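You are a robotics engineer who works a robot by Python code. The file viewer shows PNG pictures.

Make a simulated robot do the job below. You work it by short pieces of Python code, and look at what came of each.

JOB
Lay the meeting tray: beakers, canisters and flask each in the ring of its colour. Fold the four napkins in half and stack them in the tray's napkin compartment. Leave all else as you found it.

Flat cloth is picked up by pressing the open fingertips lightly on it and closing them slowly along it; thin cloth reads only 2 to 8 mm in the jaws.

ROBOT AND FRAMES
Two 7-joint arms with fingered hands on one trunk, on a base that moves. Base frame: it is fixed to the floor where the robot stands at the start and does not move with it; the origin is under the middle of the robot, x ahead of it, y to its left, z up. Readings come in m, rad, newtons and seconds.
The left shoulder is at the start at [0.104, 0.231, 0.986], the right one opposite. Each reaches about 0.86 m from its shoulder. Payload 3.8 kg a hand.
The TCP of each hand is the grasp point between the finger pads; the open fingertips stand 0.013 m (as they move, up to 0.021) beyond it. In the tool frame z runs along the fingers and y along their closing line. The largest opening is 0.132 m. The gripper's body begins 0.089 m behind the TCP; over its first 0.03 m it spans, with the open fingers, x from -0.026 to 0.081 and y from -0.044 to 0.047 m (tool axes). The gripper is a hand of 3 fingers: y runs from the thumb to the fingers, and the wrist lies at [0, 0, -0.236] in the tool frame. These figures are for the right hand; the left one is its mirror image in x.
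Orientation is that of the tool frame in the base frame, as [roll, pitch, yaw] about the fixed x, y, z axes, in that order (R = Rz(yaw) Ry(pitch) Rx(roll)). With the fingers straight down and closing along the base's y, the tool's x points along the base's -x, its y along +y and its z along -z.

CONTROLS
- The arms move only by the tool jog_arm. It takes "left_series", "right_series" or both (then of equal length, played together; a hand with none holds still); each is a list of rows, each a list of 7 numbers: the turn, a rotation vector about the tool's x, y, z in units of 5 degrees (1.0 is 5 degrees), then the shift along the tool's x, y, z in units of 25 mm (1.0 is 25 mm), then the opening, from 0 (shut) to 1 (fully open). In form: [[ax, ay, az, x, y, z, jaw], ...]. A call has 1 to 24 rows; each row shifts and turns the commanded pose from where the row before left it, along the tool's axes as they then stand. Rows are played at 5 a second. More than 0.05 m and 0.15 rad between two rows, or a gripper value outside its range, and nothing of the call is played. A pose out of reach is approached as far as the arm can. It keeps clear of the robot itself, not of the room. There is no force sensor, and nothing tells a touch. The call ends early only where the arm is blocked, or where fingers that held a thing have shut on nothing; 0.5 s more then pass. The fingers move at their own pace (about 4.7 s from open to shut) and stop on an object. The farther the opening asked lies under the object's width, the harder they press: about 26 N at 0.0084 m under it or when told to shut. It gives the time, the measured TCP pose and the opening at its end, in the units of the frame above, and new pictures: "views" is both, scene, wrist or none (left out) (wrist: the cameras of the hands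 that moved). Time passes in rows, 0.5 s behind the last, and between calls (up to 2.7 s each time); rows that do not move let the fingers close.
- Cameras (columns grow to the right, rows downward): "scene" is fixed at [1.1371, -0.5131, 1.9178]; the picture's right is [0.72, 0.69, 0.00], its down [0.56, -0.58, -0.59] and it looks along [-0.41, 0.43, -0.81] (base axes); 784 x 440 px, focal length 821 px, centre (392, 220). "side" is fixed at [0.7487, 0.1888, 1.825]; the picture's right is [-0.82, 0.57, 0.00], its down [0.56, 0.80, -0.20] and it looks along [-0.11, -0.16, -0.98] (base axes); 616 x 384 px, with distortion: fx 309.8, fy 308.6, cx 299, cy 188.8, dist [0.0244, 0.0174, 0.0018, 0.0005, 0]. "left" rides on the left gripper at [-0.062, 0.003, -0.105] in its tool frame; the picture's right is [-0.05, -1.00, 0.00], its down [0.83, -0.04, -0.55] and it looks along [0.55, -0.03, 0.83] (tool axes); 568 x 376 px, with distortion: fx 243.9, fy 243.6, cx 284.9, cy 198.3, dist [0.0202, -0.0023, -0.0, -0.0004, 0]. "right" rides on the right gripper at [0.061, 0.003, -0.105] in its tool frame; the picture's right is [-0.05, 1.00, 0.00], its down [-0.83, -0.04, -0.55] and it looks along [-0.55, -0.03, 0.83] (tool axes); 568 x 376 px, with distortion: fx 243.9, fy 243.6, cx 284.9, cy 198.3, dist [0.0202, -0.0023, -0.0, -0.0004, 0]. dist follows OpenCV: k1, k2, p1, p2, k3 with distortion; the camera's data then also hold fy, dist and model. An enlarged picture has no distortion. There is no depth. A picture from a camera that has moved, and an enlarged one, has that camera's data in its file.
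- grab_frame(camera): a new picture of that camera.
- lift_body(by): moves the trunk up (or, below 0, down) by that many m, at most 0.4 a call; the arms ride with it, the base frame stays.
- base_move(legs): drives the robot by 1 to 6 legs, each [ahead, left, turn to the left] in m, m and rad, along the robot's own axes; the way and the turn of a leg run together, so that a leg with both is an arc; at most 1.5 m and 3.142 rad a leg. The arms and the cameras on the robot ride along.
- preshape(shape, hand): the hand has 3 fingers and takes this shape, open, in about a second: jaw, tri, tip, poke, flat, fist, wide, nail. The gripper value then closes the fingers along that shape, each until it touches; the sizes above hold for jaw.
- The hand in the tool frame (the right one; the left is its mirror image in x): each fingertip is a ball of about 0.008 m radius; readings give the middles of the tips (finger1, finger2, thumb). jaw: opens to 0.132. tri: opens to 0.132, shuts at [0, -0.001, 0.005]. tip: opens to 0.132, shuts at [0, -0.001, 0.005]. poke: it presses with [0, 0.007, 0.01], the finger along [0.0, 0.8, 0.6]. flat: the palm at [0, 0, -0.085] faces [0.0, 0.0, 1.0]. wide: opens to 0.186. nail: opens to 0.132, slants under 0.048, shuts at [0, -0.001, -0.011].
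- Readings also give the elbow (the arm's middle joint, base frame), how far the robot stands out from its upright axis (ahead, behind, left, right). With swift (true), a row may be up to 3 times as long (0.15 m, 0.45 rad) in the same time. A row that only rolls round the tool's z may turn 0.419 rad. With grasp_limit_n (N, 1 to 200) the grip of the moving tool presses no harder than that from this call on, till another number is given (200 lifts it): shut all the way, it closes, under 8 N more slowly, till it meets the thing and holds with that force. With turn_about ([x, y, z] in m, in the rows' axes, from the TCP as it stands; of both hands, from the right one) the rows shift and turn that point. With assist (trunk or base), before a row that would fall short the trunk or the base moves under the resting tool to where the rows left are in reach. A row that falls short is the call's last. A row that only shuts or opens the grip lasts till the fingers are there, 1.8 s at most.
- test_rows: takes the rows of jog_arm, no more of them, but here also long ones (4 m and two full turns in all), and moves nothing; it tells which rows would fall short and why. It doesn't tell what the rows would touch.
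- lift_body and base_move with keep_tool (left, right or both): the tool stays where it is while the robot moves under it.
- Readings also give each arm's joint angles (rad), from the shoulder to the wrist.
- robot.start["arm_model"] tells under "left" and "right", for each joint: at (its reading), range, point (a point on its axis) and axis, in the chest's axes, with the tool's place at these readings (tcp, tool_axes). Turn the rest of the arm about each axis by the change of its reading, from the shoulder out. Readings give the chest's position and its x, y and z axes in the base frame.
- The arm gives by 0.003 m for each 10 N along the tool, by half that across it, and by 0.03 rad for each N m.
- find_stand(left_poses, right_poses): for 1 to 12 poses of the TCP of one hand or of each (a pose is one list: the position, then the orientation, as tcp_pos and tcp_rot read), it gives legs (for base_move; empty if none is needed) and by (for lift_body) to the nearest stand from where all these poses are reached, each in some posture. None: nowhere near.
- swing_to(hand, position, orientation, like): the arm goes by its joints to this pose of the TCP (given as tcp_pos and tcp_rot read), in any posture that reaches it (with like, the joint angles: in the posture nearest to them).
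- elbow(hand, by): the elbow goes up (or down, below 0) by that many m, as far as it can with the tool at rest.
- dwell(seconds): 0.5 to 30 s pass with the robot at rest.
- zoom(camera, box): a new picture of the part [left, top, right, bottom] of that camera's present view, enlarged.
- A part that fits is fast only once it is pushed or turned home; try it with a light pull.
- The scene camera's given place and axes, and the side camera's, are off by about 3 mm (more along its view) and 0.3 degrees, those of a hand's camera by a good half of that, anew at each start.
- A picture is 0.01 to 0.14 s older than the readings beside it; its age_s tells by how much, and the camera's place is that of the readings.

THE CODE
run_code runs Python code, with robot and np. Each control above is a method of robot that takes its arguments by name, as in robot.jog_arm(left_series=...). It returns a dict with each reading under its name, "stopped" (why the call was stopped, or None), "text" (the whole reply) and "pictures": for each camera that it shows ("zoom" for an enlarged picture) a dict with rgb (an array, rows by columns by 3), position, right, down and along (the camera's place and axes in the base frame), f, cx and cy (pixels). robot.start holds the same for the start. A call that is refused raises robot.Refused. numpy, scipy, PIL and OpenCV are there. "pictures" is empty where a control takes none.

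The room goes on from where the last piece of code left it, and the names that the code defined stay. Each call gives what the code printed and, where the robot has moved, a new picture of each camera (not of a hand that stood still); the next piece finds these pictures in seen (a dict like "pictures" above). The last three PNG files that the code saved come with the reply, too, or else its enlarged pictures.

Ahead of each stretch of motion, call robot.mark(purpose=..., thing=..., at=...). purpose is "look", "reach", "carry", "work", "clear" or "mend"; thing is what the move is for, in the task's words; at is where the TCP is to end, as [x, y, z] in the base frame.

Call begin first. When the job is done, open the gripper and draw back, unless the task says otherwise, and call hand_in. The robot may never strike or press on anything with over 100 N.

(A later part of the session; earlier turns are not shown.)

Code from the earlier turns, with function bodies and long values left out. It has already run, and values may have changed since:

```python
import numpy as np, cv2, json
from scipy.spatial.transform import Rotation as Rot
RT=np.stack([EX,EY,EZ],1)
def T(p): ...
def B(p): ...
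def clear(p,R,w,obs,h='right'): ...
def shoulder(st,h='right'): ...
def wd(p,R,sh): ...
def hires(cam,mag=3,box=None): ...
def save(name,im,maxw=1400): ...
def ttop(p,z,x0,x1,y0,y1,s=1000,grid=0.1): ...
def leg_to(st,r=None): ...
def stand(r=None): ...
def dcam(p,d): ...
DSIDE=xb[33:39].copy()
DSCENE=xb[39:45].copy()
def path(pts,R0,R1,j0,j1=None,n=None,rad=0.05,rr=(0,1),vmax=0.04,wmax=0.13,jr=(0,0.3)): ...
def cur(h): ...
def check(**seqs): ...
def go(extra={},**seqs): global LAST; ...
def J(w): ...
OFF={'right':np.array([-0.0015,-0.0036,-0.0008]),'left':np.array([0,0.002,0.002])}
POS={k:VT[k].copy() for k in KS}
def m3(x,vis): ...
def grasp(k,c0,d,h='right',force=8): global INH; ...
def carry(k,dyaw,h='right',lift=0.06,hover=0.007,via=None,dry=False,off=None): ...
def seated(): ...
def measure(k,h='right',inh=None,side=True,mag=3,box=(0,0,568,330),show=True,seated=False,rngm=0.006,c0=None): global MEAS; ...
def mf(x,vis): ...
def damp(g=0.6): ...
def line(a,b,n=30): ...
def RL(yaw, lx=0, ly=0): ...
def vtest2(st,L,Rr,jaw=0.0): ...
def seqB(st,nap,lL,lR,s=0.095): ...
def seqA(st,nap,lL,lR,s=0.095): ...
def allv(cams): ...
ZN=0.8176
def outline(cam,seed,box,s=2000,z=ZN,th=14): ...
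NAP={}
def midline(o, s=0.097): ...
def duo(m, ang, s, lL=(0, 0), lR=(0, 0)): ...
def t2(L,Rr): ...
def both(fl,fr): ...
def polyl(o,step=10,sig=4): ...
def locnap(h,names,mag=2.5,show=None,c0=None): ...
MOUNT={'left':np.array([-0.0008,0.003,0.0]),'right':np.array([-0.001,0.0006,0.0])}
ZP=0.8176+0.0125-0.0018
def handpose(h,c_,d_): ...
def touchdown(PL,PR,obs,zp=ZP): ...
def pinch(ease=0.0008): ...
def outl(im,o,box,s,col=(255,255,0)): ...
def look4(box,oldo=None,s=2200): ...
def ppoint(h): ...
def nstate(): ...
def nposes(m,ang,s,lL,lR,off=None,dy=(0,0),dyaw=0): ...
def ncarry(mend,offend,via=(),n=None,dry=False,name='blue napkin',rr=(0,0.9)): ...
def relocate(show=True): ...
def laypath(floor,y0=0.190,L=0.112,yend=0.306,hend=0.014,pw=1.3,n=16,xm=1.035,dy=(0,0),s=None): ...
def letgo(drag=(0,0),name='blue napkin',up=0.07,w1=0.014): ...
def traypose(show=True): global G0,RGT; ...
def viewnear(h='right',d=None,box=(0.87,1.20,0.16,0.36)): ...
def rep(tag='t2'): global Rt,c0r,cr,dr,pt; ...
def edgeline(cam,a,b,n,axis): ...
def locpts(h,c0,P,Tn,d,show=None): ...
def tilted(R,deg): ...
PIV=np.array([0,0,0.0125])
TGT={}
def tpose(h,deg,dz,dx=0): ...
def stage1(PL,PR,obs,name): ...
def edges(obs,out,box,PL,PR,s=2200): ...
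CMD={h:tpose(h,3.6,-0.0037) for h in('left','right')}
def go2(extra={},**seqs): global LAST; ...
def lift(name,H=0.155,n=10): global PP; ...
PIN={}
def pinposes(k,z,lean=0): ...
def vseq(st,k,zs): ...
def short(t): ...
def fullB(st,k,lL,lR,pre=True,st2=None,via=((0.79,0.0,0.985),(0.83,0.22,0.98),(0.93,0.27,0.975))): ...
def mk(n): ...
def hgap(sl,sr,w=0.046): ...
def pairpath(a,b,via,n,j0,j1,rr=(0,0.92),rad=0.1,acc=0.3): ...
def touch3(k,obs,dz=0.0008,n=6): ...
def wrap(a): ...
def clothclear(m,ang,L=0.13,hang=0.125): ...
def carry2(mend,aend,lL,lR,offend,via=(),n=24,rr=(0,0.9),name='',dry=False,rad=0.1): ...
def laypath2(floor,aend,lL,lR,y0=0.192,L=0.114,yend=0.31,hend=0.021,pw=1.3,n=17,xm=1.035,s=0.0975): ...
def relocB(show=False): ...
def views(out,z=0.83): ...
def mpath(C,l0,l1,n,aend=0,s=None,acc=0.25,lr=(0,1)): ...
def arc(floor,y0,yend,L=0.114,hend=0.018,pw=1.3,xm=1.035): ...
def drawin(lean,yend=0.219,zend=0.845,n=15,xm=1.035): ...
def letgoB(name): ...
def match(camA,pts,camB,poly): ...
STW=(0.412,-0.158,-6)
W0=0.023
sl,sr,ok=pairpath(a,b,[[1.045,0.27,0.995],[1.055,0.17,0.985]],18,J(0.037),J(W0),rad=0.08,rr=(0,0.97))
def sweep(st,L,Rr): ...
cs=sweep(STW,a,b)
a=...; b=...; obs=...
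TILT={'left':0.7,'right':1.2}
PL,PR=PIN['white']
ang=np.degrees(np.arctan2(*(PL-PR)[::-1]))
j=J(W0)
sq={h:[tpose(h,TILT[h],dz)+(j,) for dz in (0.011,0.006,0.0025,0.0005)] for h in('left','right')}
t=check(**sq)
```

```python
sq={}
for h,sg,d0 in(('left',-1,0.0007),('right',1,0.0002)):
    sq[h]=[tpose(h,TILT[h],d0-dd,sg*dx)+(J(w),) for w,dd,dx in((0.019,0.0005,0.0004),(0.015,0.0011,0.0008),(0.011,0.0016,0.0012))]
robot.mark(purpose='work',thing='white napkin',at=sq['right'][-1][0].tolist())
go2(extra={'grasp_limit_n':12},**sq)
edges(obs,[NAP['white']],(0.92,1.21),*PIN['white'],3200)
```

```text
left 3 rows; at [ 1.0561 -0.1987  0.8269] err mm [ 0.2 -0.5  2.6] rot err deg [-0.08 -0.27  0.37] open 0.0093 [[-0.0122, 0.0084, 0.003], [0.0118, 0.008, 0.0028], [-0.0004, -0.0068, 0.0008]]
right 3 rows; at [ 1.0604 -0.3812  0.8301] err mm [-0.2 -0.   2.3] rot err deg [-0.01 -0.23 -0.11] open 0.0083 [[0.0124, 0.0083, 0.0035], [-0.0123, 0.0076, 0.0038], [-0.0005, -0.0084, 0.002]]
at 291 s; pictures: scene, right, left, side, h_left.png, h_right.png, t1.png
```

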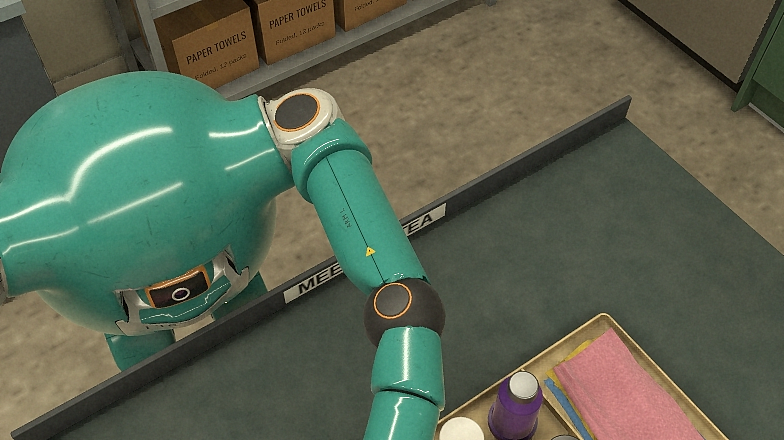

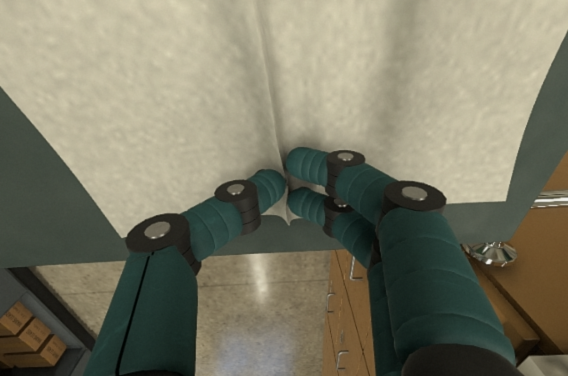

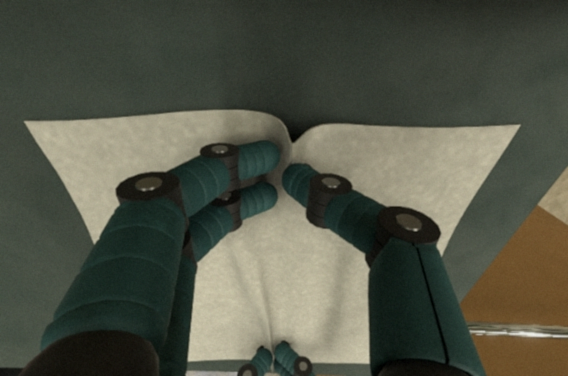

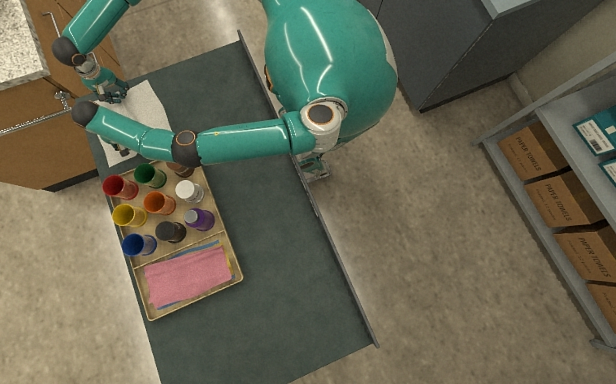

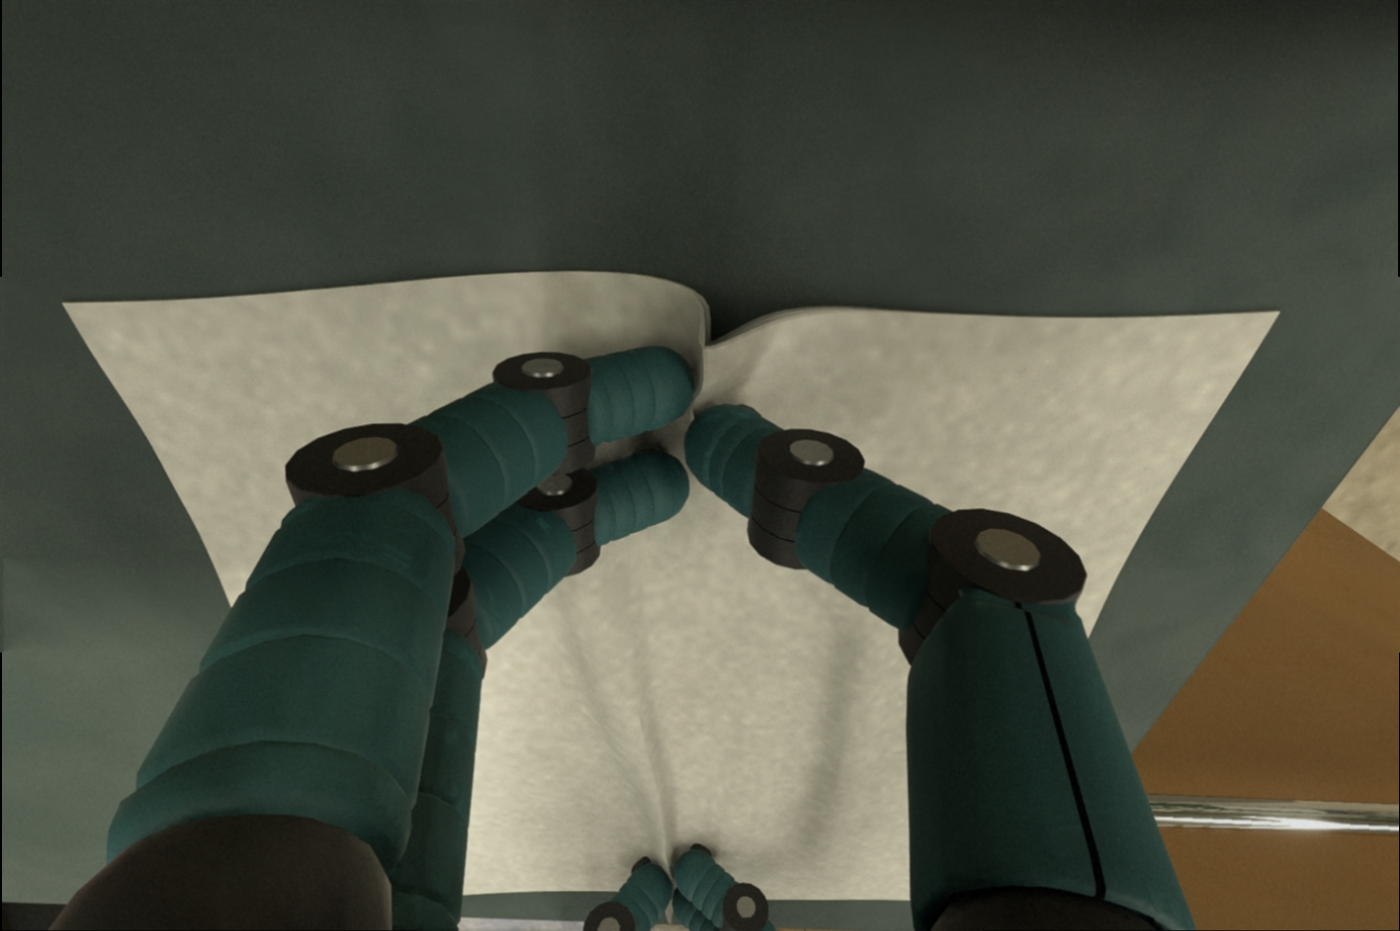

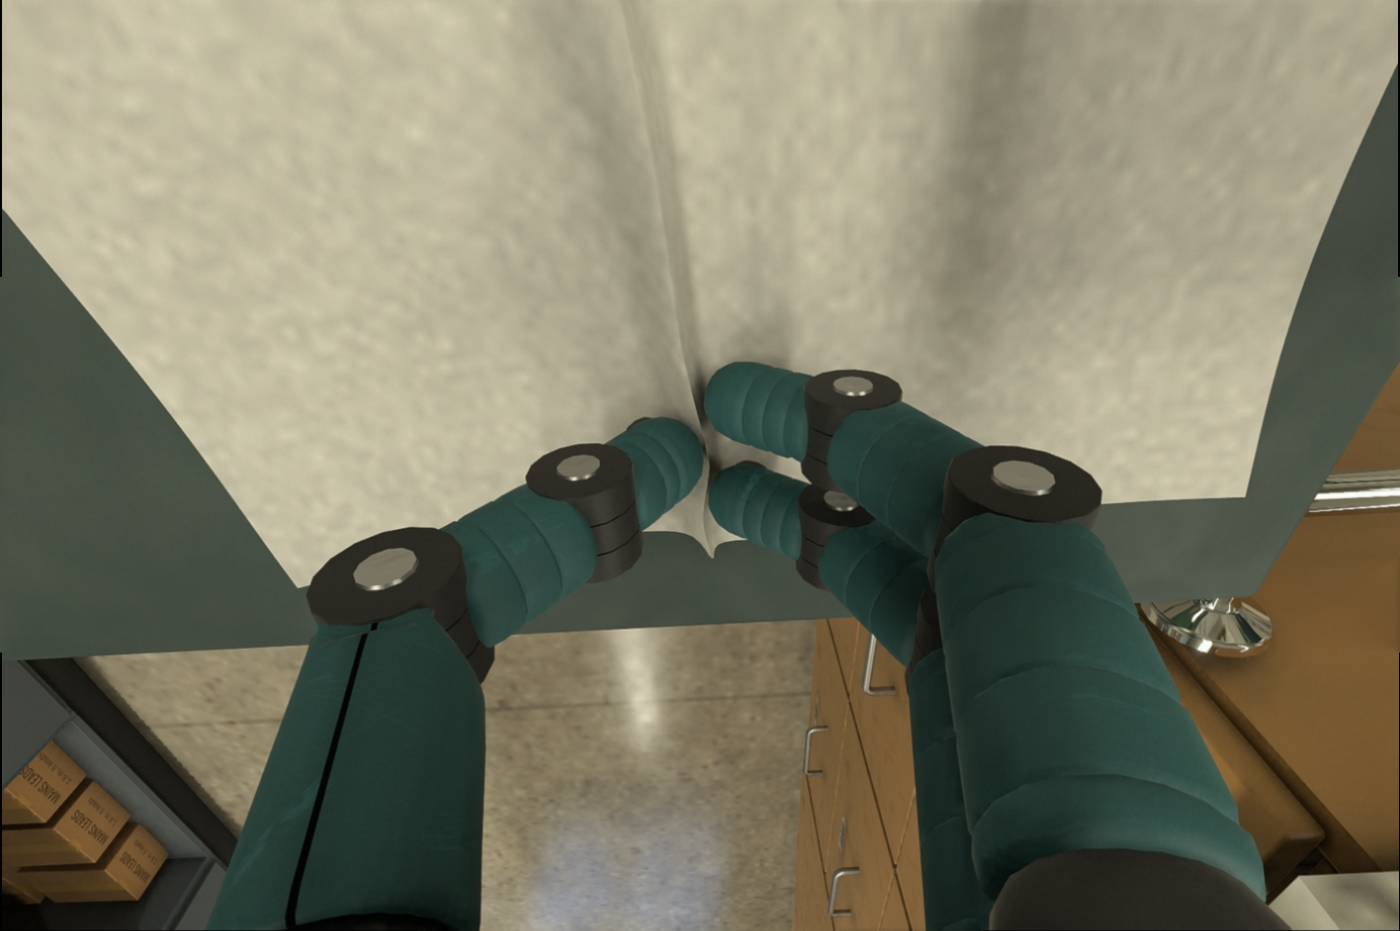

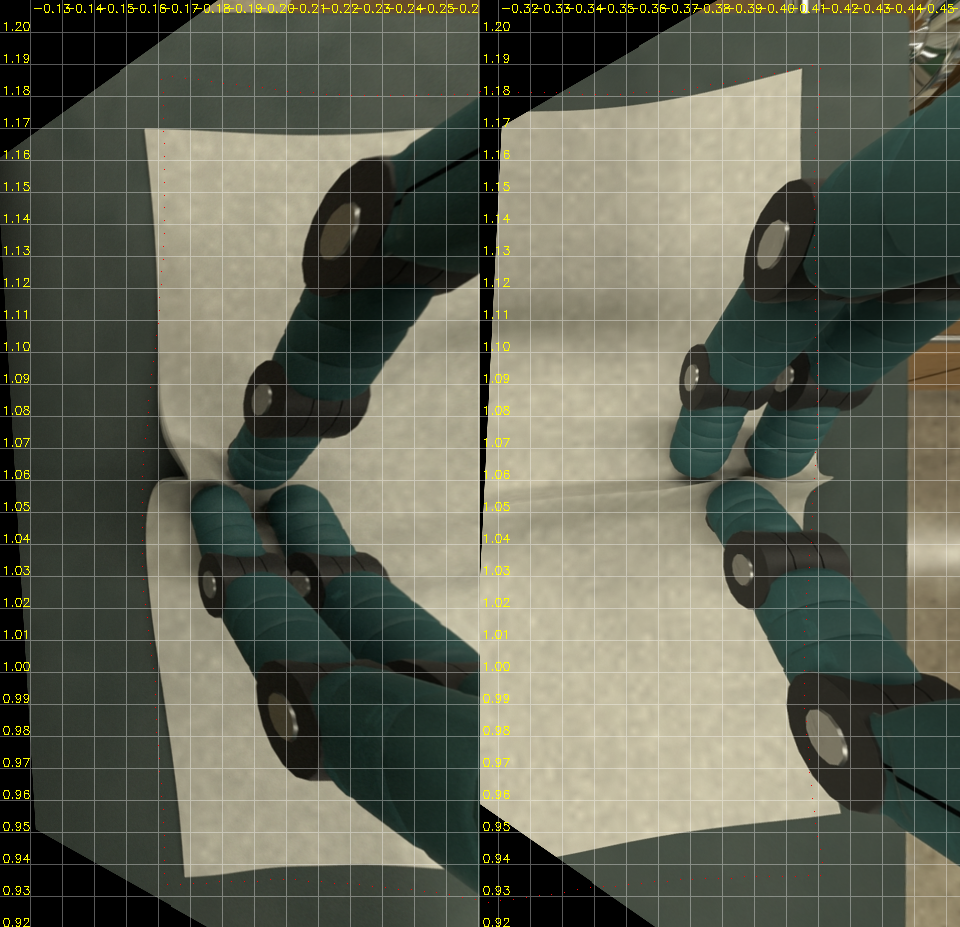

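```python
a=robot.zoom(camera='left',box=[235,90,365,180])['pictures']['zoom']['rgb']
b=robot.zoom(camera='right',box=[220,160,350,250])['pictures']['zoom']['rgb']
save('t1',a);save('t2',b);print(a.shape)
print(PIV,ZP)
```

```text
(377, 568, 3)
[0.     0.     0.0125] 0.8282999999999999
at 291 s; pictures: t1.png, t2.png
```

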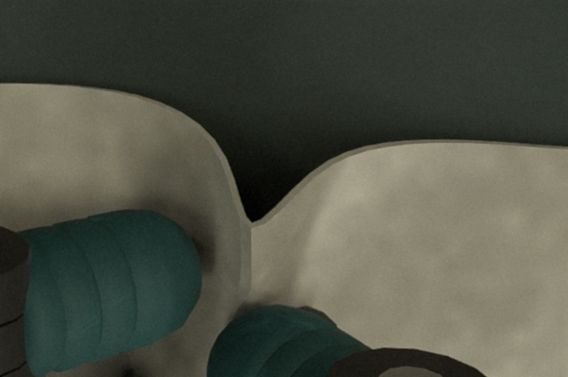

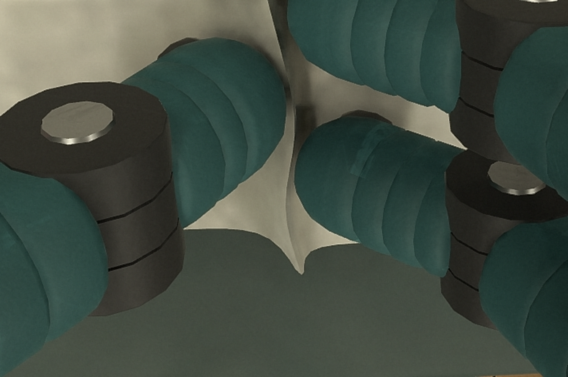

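```python
sq={}
for h,sg,d0 in(('left',-1,0.0007),('right',1,0.0002)):
    sq[h]=[tpose(h,TILT[h],d0+dd,sg*dx)+(J(w),) for w,dd,dx in((0.013,-0.0010,0.0010),(0.018,-0.0002,0.0006),(0.023,0.0006,0.0002),(0.023,0.0040,0.0004),(0.023,0.0068,0.0035))]
robot.mark(purpose='mend',thing='white napkin',at=sq['right'][-1][0].tolist())
go2(**sq)
edges(obs,[NAP['white']],(0.92,1.21),*PIN['white'],3200)
```

```text
left 5 rows; at [ 1.0533 -0.1984  0.8338] err mm [-0.3 -0.3  1.1] rot err deg [-0.09 -0.16  0.14] open 0.0196 [[-0.0119, 0.0164, 0.0049], [0.0124, 0.0158, 0.0049], [-0.0002, -0.0174, 0.0024]]
right 5 rows; at [ 1.0626 -0.3811  0.8362] err mm [-0.4  0.   0. ] rot err deg [-0.01 -0.06 -0.11] open 0.0191 [[0.0116, 0.0131, 0.003], [-0.012, 0.0132, 0.0031], [0.0001, -0.011, 0.0014]]
at 294 s; pictures: scene, right, left, side, h_left.png, h_right.png, t1.png
```

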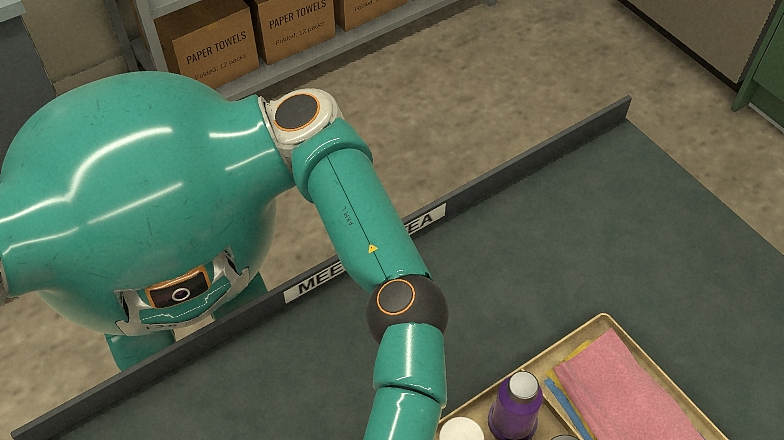

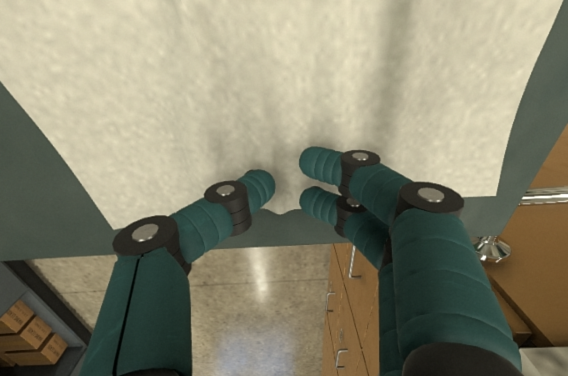

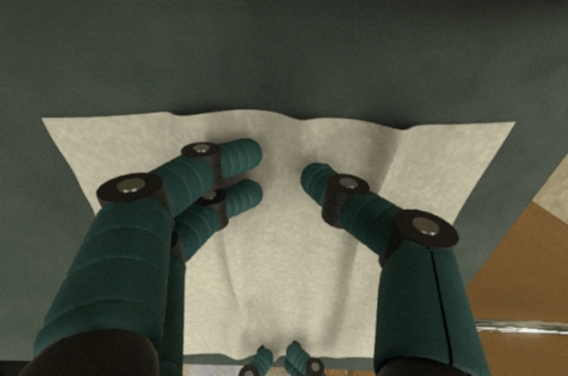

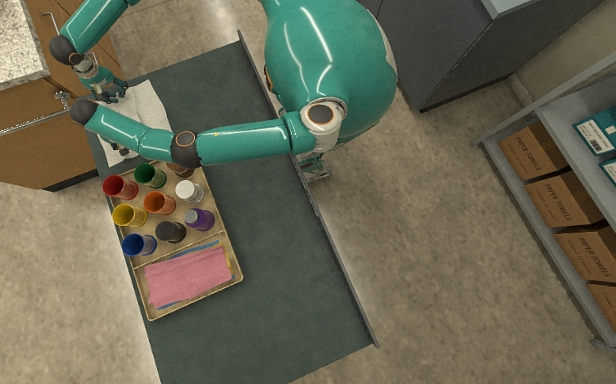

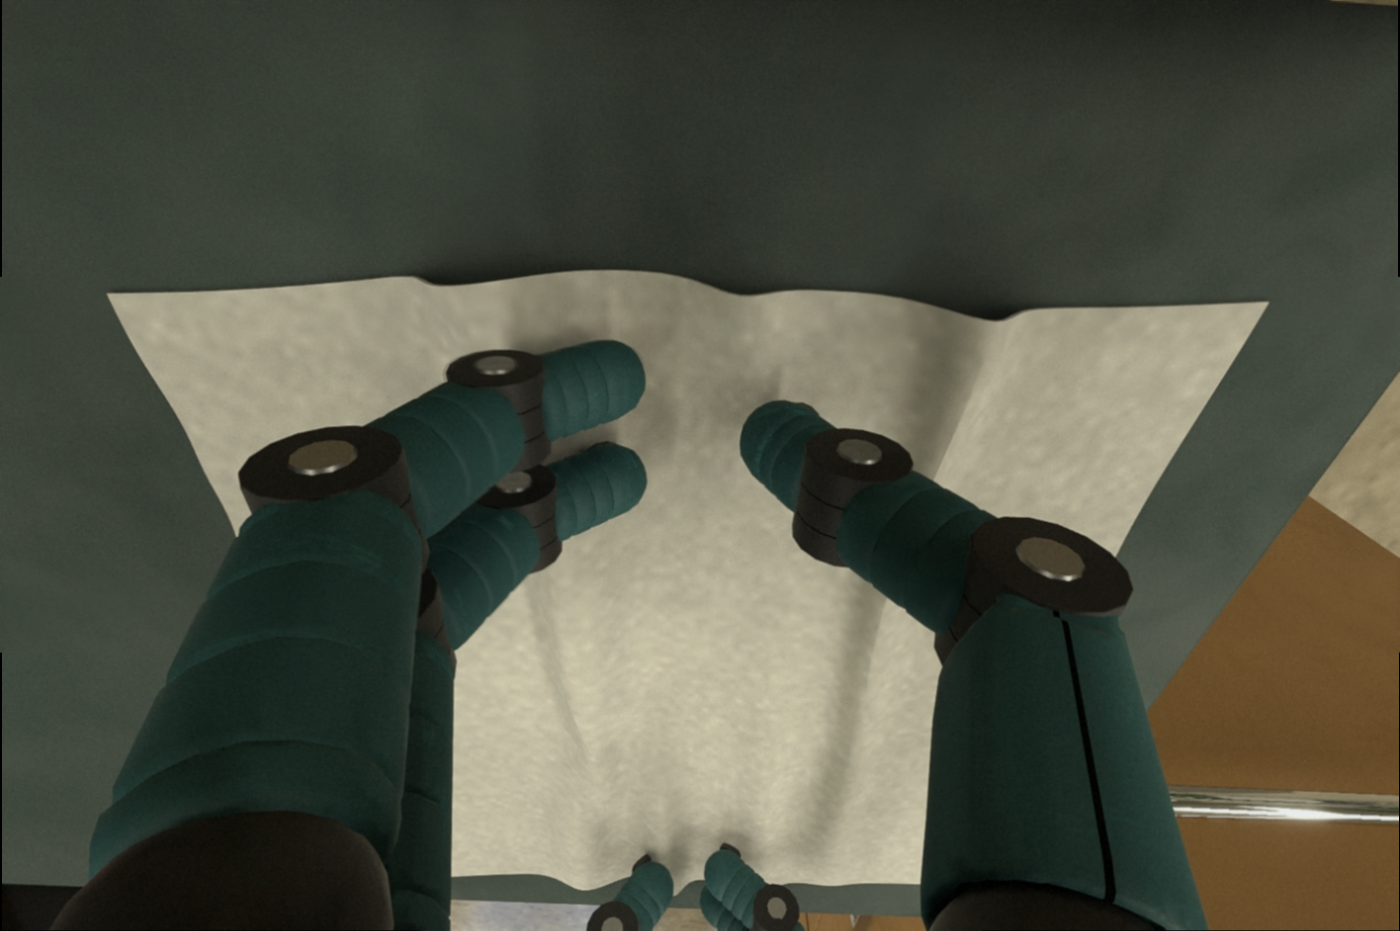

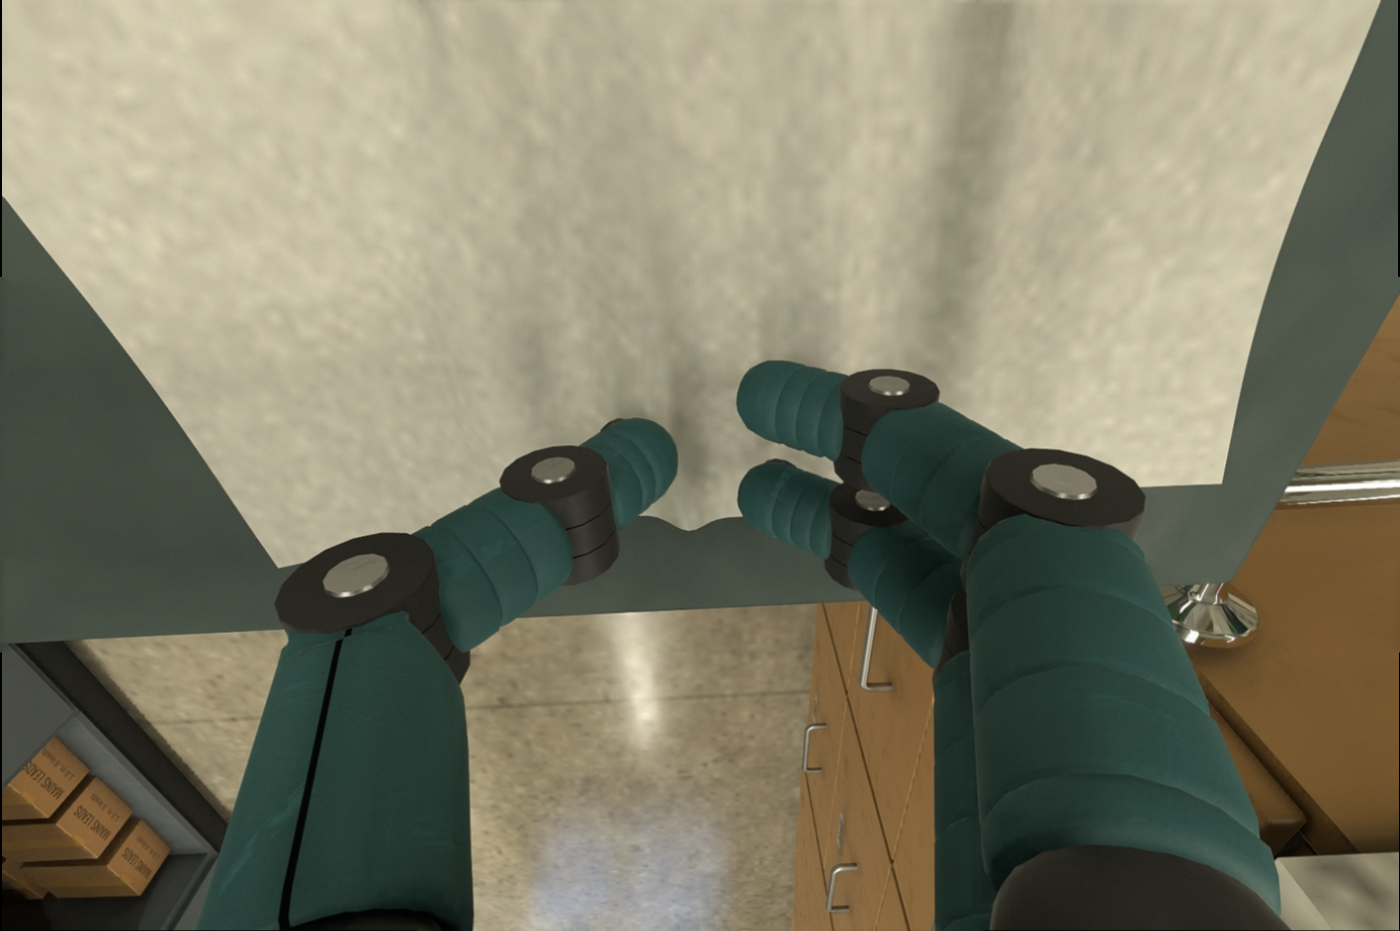

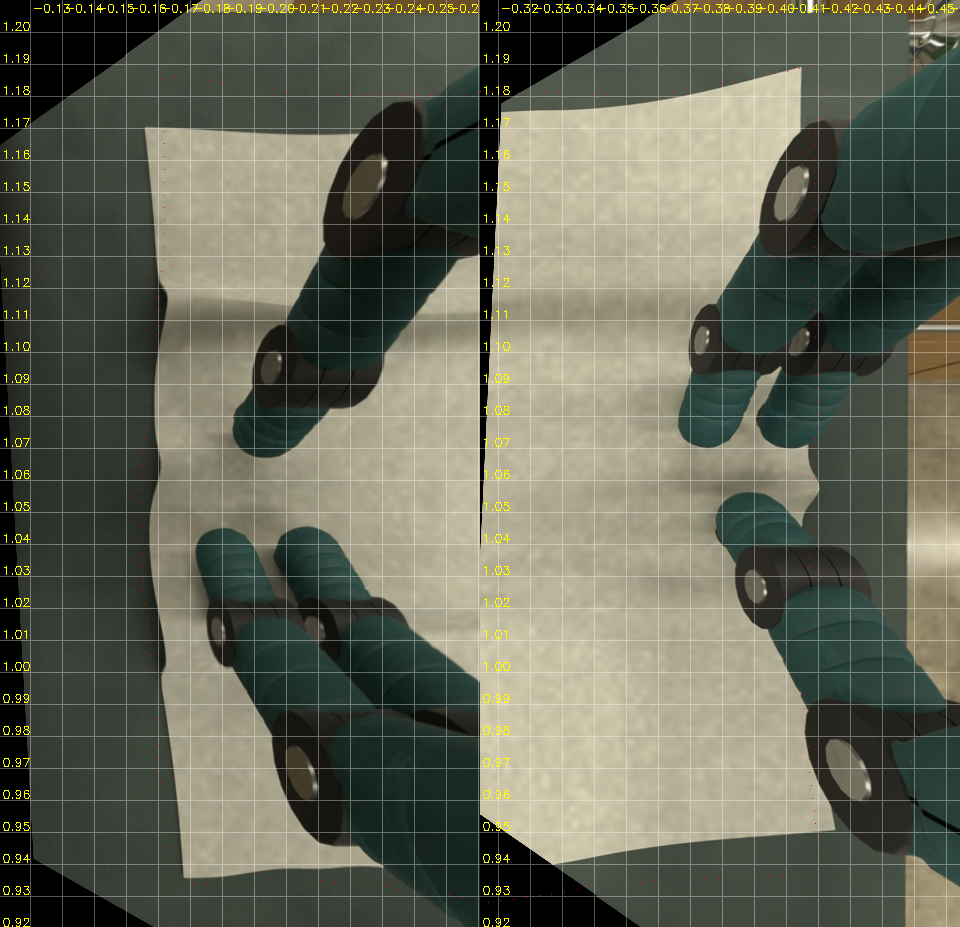

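```python
r=robot.grab_frame(camera='right');print(r['text'][:1200])
```

```text
taken
at 294 s; pictures: none, as the robot has not moved
```

```python
S=3200
def tex(im):
    g=cv2.cvtColor(im,cv2.COLOR_RGB2GRAY).astype(np.float32)
    return cv2.GaussianBlur(g,(0,0),1.5)/np.maximum(cv2.GaussianBlur(g,(0,0),9),1)
def topim(c,b,z=ZN,s=S):
    xs=np.arange(b[1],b[0],-1/s);ys=np.arange(b[3],b[2],-1/s);X,Y=np.meshgrid(xs,ys,indexing='ij')
    P=(RT@np.stack([X.ravel(),Y.ravel(),np.full(X.size,z)])).T-c['position']
    d=P@c['along'];u=(P@c['right'])/d*c['f']+c['cx'];v=(P@c['down'])/d*c['f']+c['cy']
    return cv2.remap(c['rgb'],u.reshape(X.shape).astype(np.float32),v.reshape(X.shape).astype(np.float32),cv2.INTER_LINEAR)
print(B([1,0,0]),RT@np.array([1,0,0]))
FLAT={}
def track(h,ys,xs,show=None):
    P=PIN['white'][0 if h=='left' else 1];b=(0.92,1.21,P[1]-0.075,P[1]+0.075)
    if h not in FLAT: FLAT[h]=topim(dcam(obs[h][0],obs[h][1]),b)
    A=FLAT[h];C=topim(dcam(hires(h,2.5),obs[h][1]),b);ta,tc=tex(A),tex(C)
    for y in ys:
        row=[]
        for x in xs:
            i=int((b[1]-x)*S);j=int((b[3]-y)*S);w=22;v=26
            t=tc[i-w:i+w,j-v:j+v];i0=max(i-w-80,0);j0=max(j-v-40,0);r=cv2.matchTemplate(ta[i0:i+w+80,j0:j+v+40],t,cv2.TM_CCOEFF_NORMED)
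            _,m,_,l=cv2.minMaxLoc(r);row.append('%.3f>%.4f/%.0f(%.2f)'%(x,b[1]-(l[1]+i0+w)/S,((j-(l[0]+j0+v))/S)*1000,m))
        print(h,y,' '.join(row))
    if show: save(show,np.hstack([A,C]))
track('left',[-0.172,-0.22,-0.245],[1.01,1.03,1.045,1.055,1.065,1.08,1.095,1.14],'t1')
track('right',[-0.34,-0.357],[1.01,1.03,1.045,1.055,1.065,1.08,1.095,1.14],'t2')
```

```text
[ 0.9781 -0.2079  0.    ] [ 0.9781 -0.2079  0.    ]
left -0.172 1.010>1.0022/3(0.97) 1.030>1.0078/1(0.99) 1.045>1.0516/2(0.98) 1.055>1.0800/2(0.83) 1.065>1.0434/5(0.92) 1.080>1.0553/4(0.95) 1.095>1.1034/0(0.99) 1.140>1.1634/-3(0.97)
left -0.22 1.010>1.0094/-6(0.98) 1.030>1.0303/-6(0.89) 1.045>1.0462/-6(0.99) 1.055>1.0544/-7(0.82) 1.065>1.0762/-9(0.96) 1.080>1.0878/-5(0.99) 1.095>1.1028/-5(0.89) 1.140>1.1503/-6(0.99)
left -0.245 1.010>1.0091/-8(0.99) 1.030>1.0300/-7(0.97) 1.045>1.0481/1(0.63) 1.055>1.0587/0(0.86) 1.065>1.0691/0(0.90) 1.080>1.0844/-2(0.97) 1.095>1.1031/-6(0.99) 1.140>1.1497/-7(0.79)
right -0.34 1.010>1.0025/1(0.77) 1.030>1.0262/1(0.74) 1.045>1.0434/-1(0.74) 1.055>1.0537/-1(0.75) 1.065>1.0641/-1(0.88) 1.080>1.0800/-1(0.94) 1.095>1.0956/-2(0.78) 1.140>1.1447/-3(0.86)
right -0.357 1.010>1.0028/7(0.40) 1.030>1.0256/2(0.80) 1.045>1.0416/0(0.74) 1.055>1.0519/0(0.68) 1.065>1.0634/-1(0.69) 1.080>1.0791/-1(0.92) 1.095>1.0947/-1(0.80) 1.140>1.1438/-3(0.91)
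at 294 s; pictures: t1.png, t2.png
```

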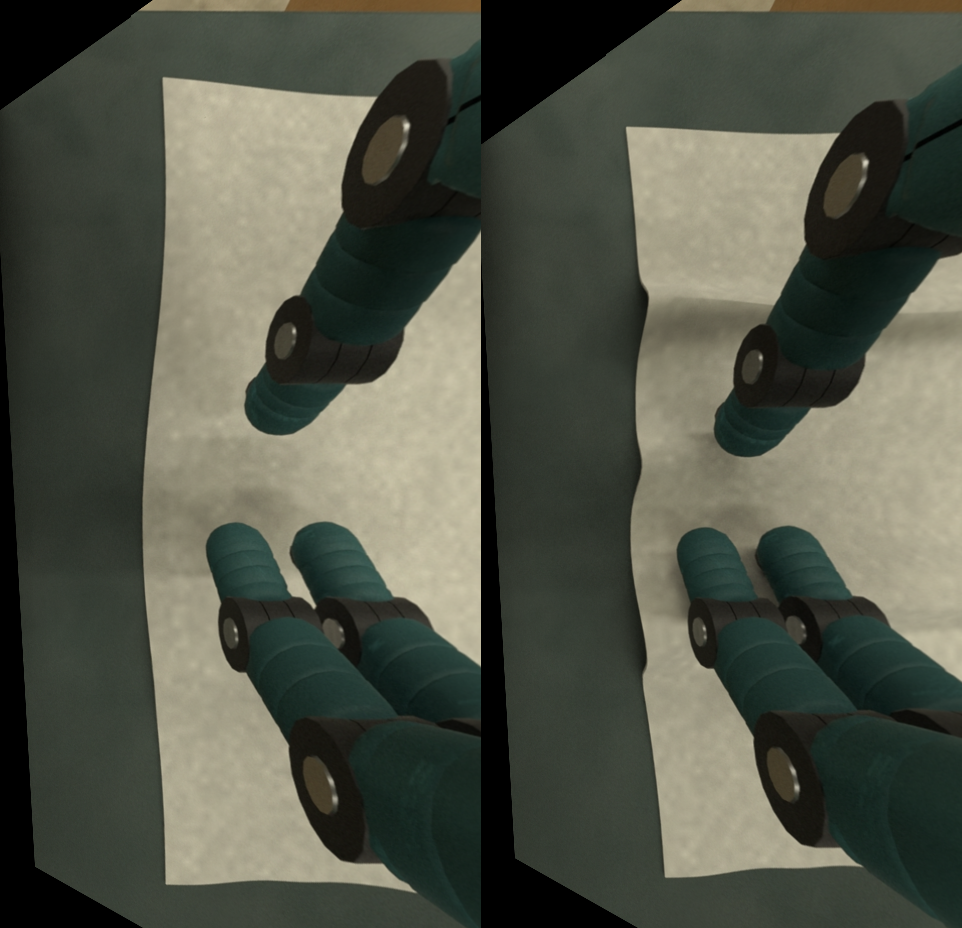

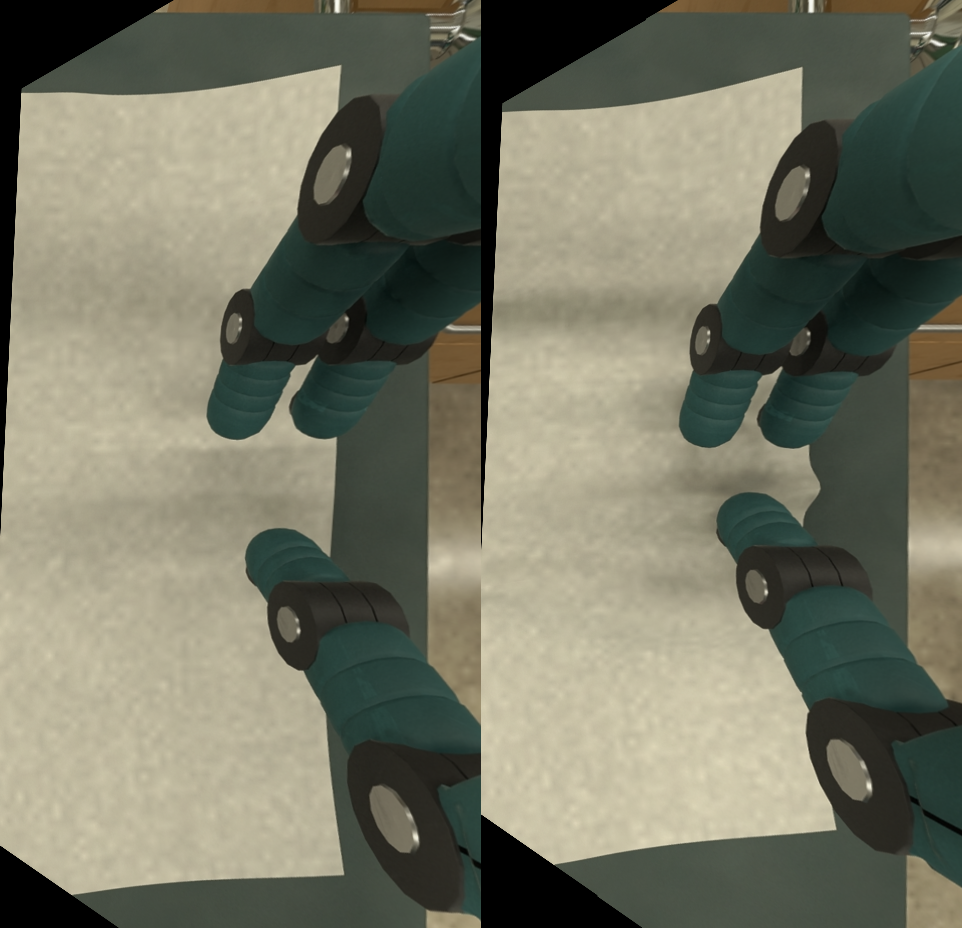

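```python
DX={'left':-0.0095,'right':0.0085};D0={'left':0.0007,'right':0.0002}
sq={h:[tpose(h,TILT[h],dz,DX[h]*u)+(J(w),) for dz,u,w in((0.0088,0.6,0.027),(0.0098,0.85,0.027),(0.0085,1,0.021),(0.0058,1,0.021),(0.0028,1,0.021),(D0[h],1,0.021))] for h in DX}
robot.mark(purpose='reach',thing='white napkin',at=sq['right'][-1][0].tolist())
go2(**sq)
edges(obs,[NAP['white']],(0.92,1.21),*PIN['white'],3200)
track('left',[-0.245],[1.03,1.045,1.055,1.065,1.08])
track('right',[-0.34,-0.357],[1.03,1.045,1.055,1.065,1.08,1.095])
```

```text
left 6 rows; at [ 1.0475 -0.1989  0.8292] err mm [-0.1 -0.7  3.3] rot err deg [-0.08 -0.27  0.26] open 0.0206 [[-0.0122, 0.0181, 0.0052], [0.0123, 0.0177, 0.0047], [0.0004, -0.0185, 0.0041]]
right 6 rows; at [ 1.0683 -0.3813  0.832 ] err mm [ 0.4 -0.2  2.6] rot err deg [ 0.11 -0.29 -0.11] open 0.0207 [[0.0119, 0.0189, 0.0055], [-0.0121, 0.0179, 0.0049], [0.0009, -0.0184, 0.0022]]
left -0.245 1.030>1.0516/-4(0.46) 1.045>1.0488/0(0.86) 1.055>1.0587/0(0.90) 1.065>1.0691/0(0.91) 1.080>1.1016/-11(0.94)
right -0.34 1.030>1.0275/0(0.82) 1.045>1.0416/-1(0.75) 1.055>1.0522/-1(0.54) 1.065>1.0641/-1(0.92) 1.080>1.0800/-1(0.93) 1.095>1.0956/-2(0.85)
right -0.357 1.030>1.0262/1(0.65) 1.045>1.0403/0(0.81) 1.055>1.0513/0(0.75) 1.065>1.0634/-1(0.73) 1.080>1.0791/-1(0.86) 1.095>1.0947/-1(0.74)
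at 295 s; pictures: scene, right, left, side, h_left.png, h_right.png, t1.png
```

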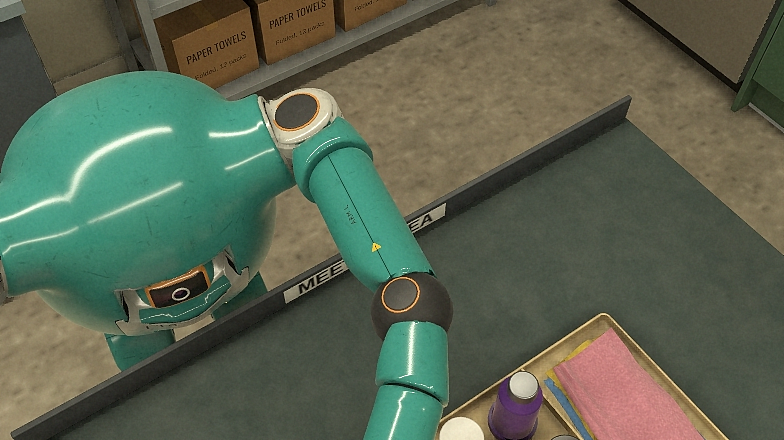

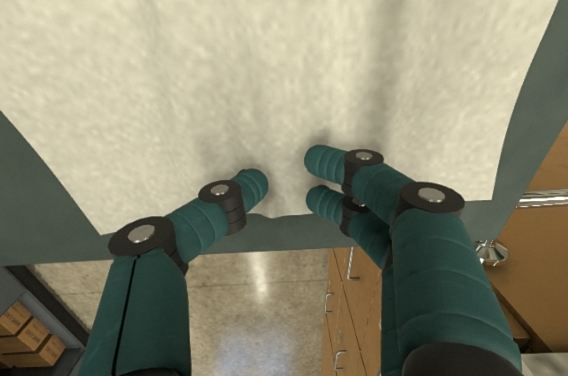

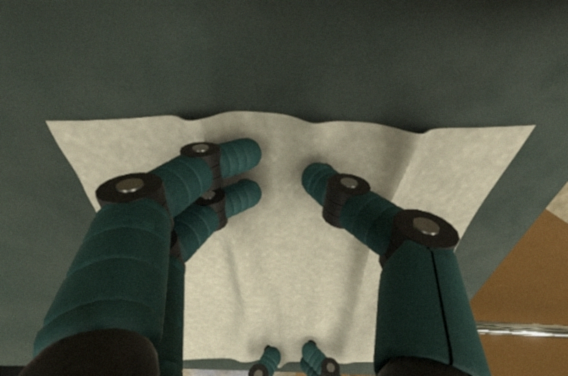

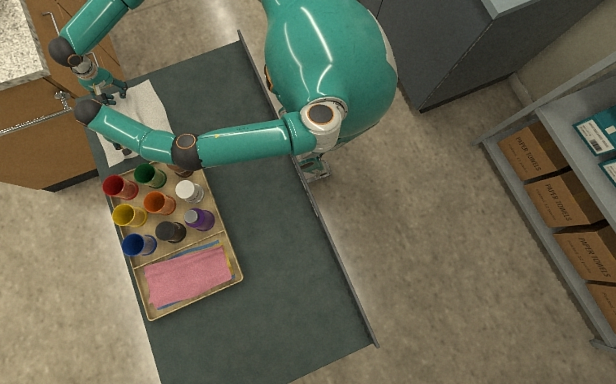

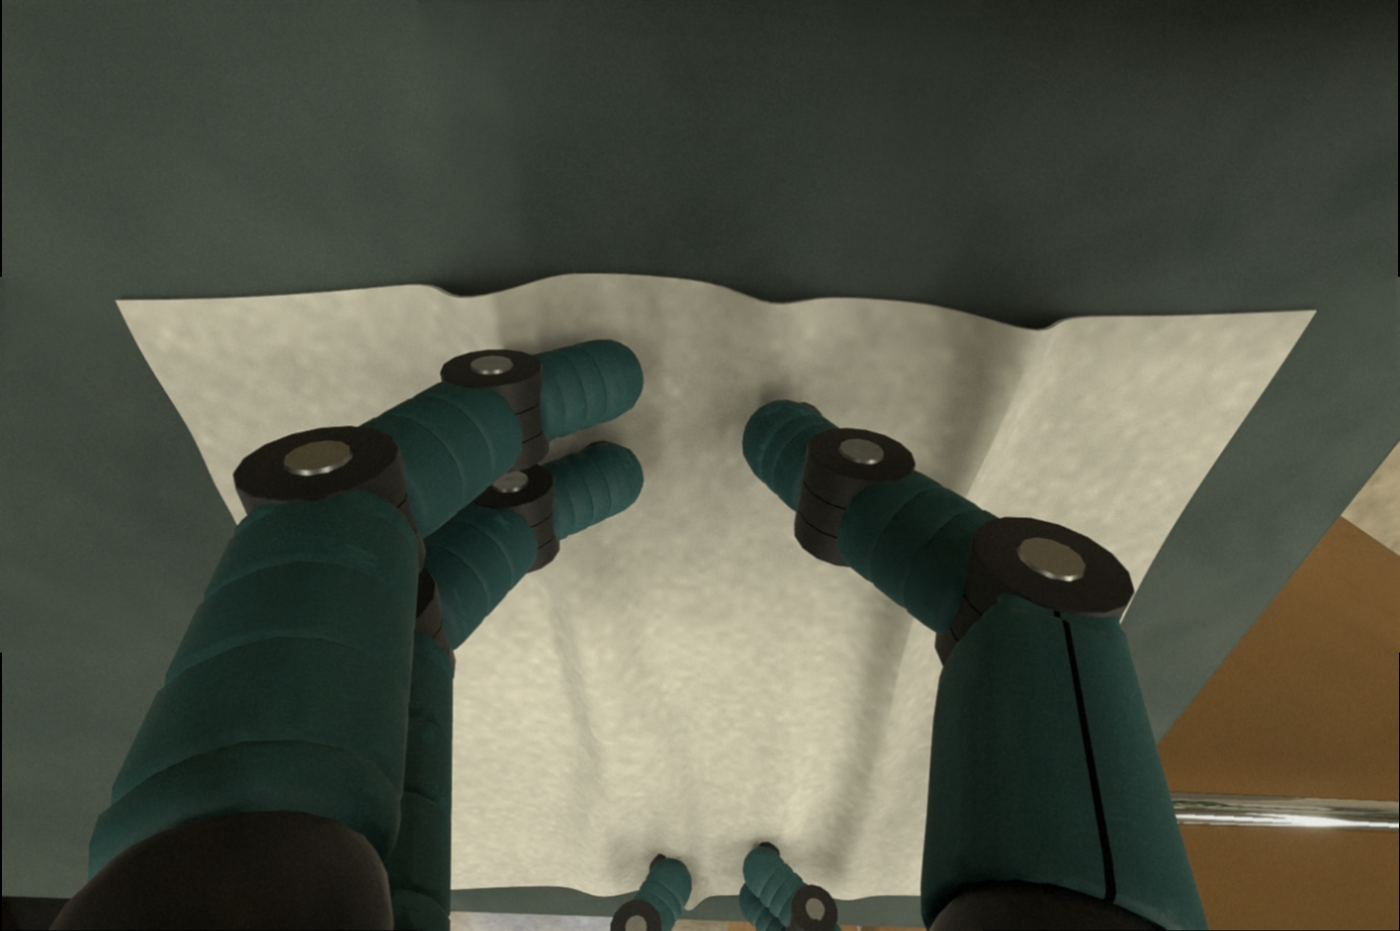

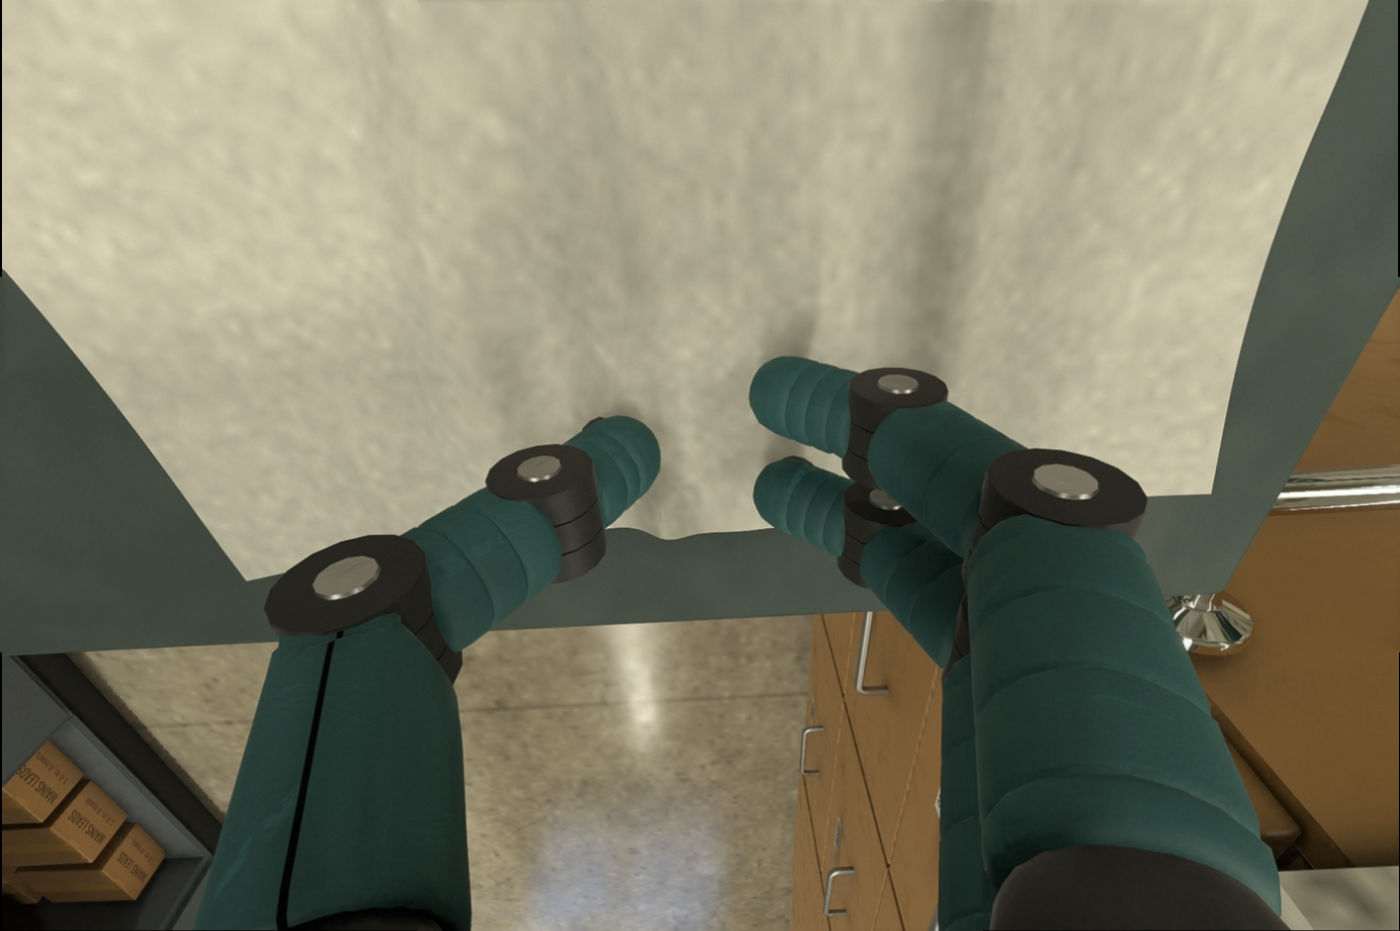

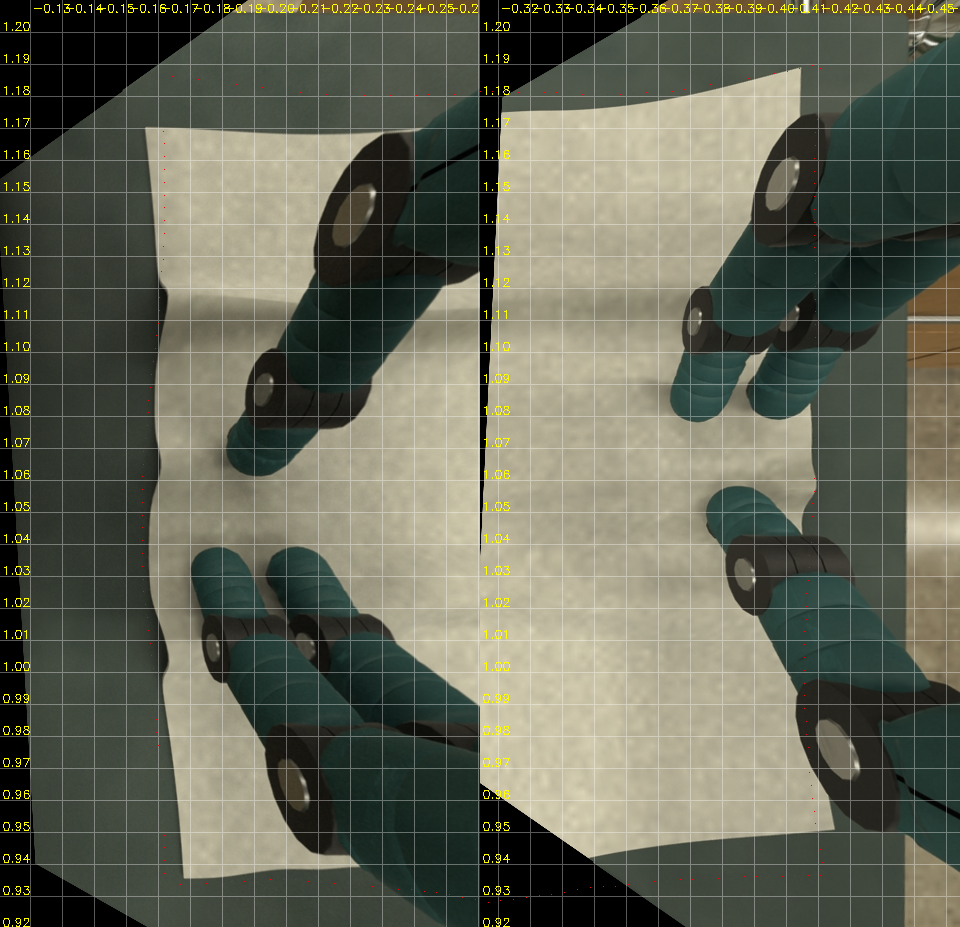

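```python
sq={}
for h,sg in(('left',-1),('right',1)):
    sq[h]=[tpose(h,TILT[h],D0[h]-dd,DX[h]+sg*dx)+(J(w),) for w,dd,dx in((0.0175,0.0005,0.0003),(0.014,0.0011,0.0006),(0.0105,0.0016,0.0009))]
robot.mark(purpose='work',thing='white napkin',at=sq['right'][-1][0].tolist())
go2(extra={'grasp_limit_n':12},**sq)
edges(obs,[NAP['white']],(0.92,1.21),*PIN['white'],3200)
track('left',[-0.245],[1.035,1.045,1.055,1.065])
track('right',[-0.34,-0.357],[1.03,1.045,1.055,1.065,1.08,1.095])
```

```text
left 3 rows; at [ 1.0465 -0.1989  0.8266] err mm [-0.2 -0.7  2.3] rot err deg [-0.09 -0.16  0.26] open 0.0086 [[-0.0125, 0.0083, 0.0031], [0.0128, 0.0069, 0.0032], [0.0007, -0.0077, 0.0021]]
right 3 rows; at [ 1.0688 -0.3812  0.8301] err mm [-0.  -0.1  2.3] rot err deg [-0.01 -0.23 -0.11] open 0.0095 [[0.0118, 0.0077, 0.003], [-0.0124, 0.0104, 0.003], [0.0002, -0.0091, 0.0021]]
left -0.245 1.035>1.0291/-12(0.91) 1.045>1.0478/-1(0.80) 1.055>1.0572/-1(0.47) 1.065>1.0775/12(0.61)
right -0.34 1.030>1.0237/-1(0.61) 1.045>1.0384/-2(0.78) 1.055>1.0772/-12(0.49) 1.065>1.0625/-2(0.71) 1.080>1.0787/-2(0.87) 1.095>1.0962/-2(0.52)
right -0.357 1.030>1.0216/-1(0.78) 1.045>1.0362/-2(0.75) 1.055>1.0437/-12(0.62) 1.065>1.0531/-11(0.46) 1.080>1.0775/-2(0.79) 1.095>1.0756/-10(0.62)
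at 297 s; pictures: scene, right, left, side, h_left.png, h_right.png, t1.png
```

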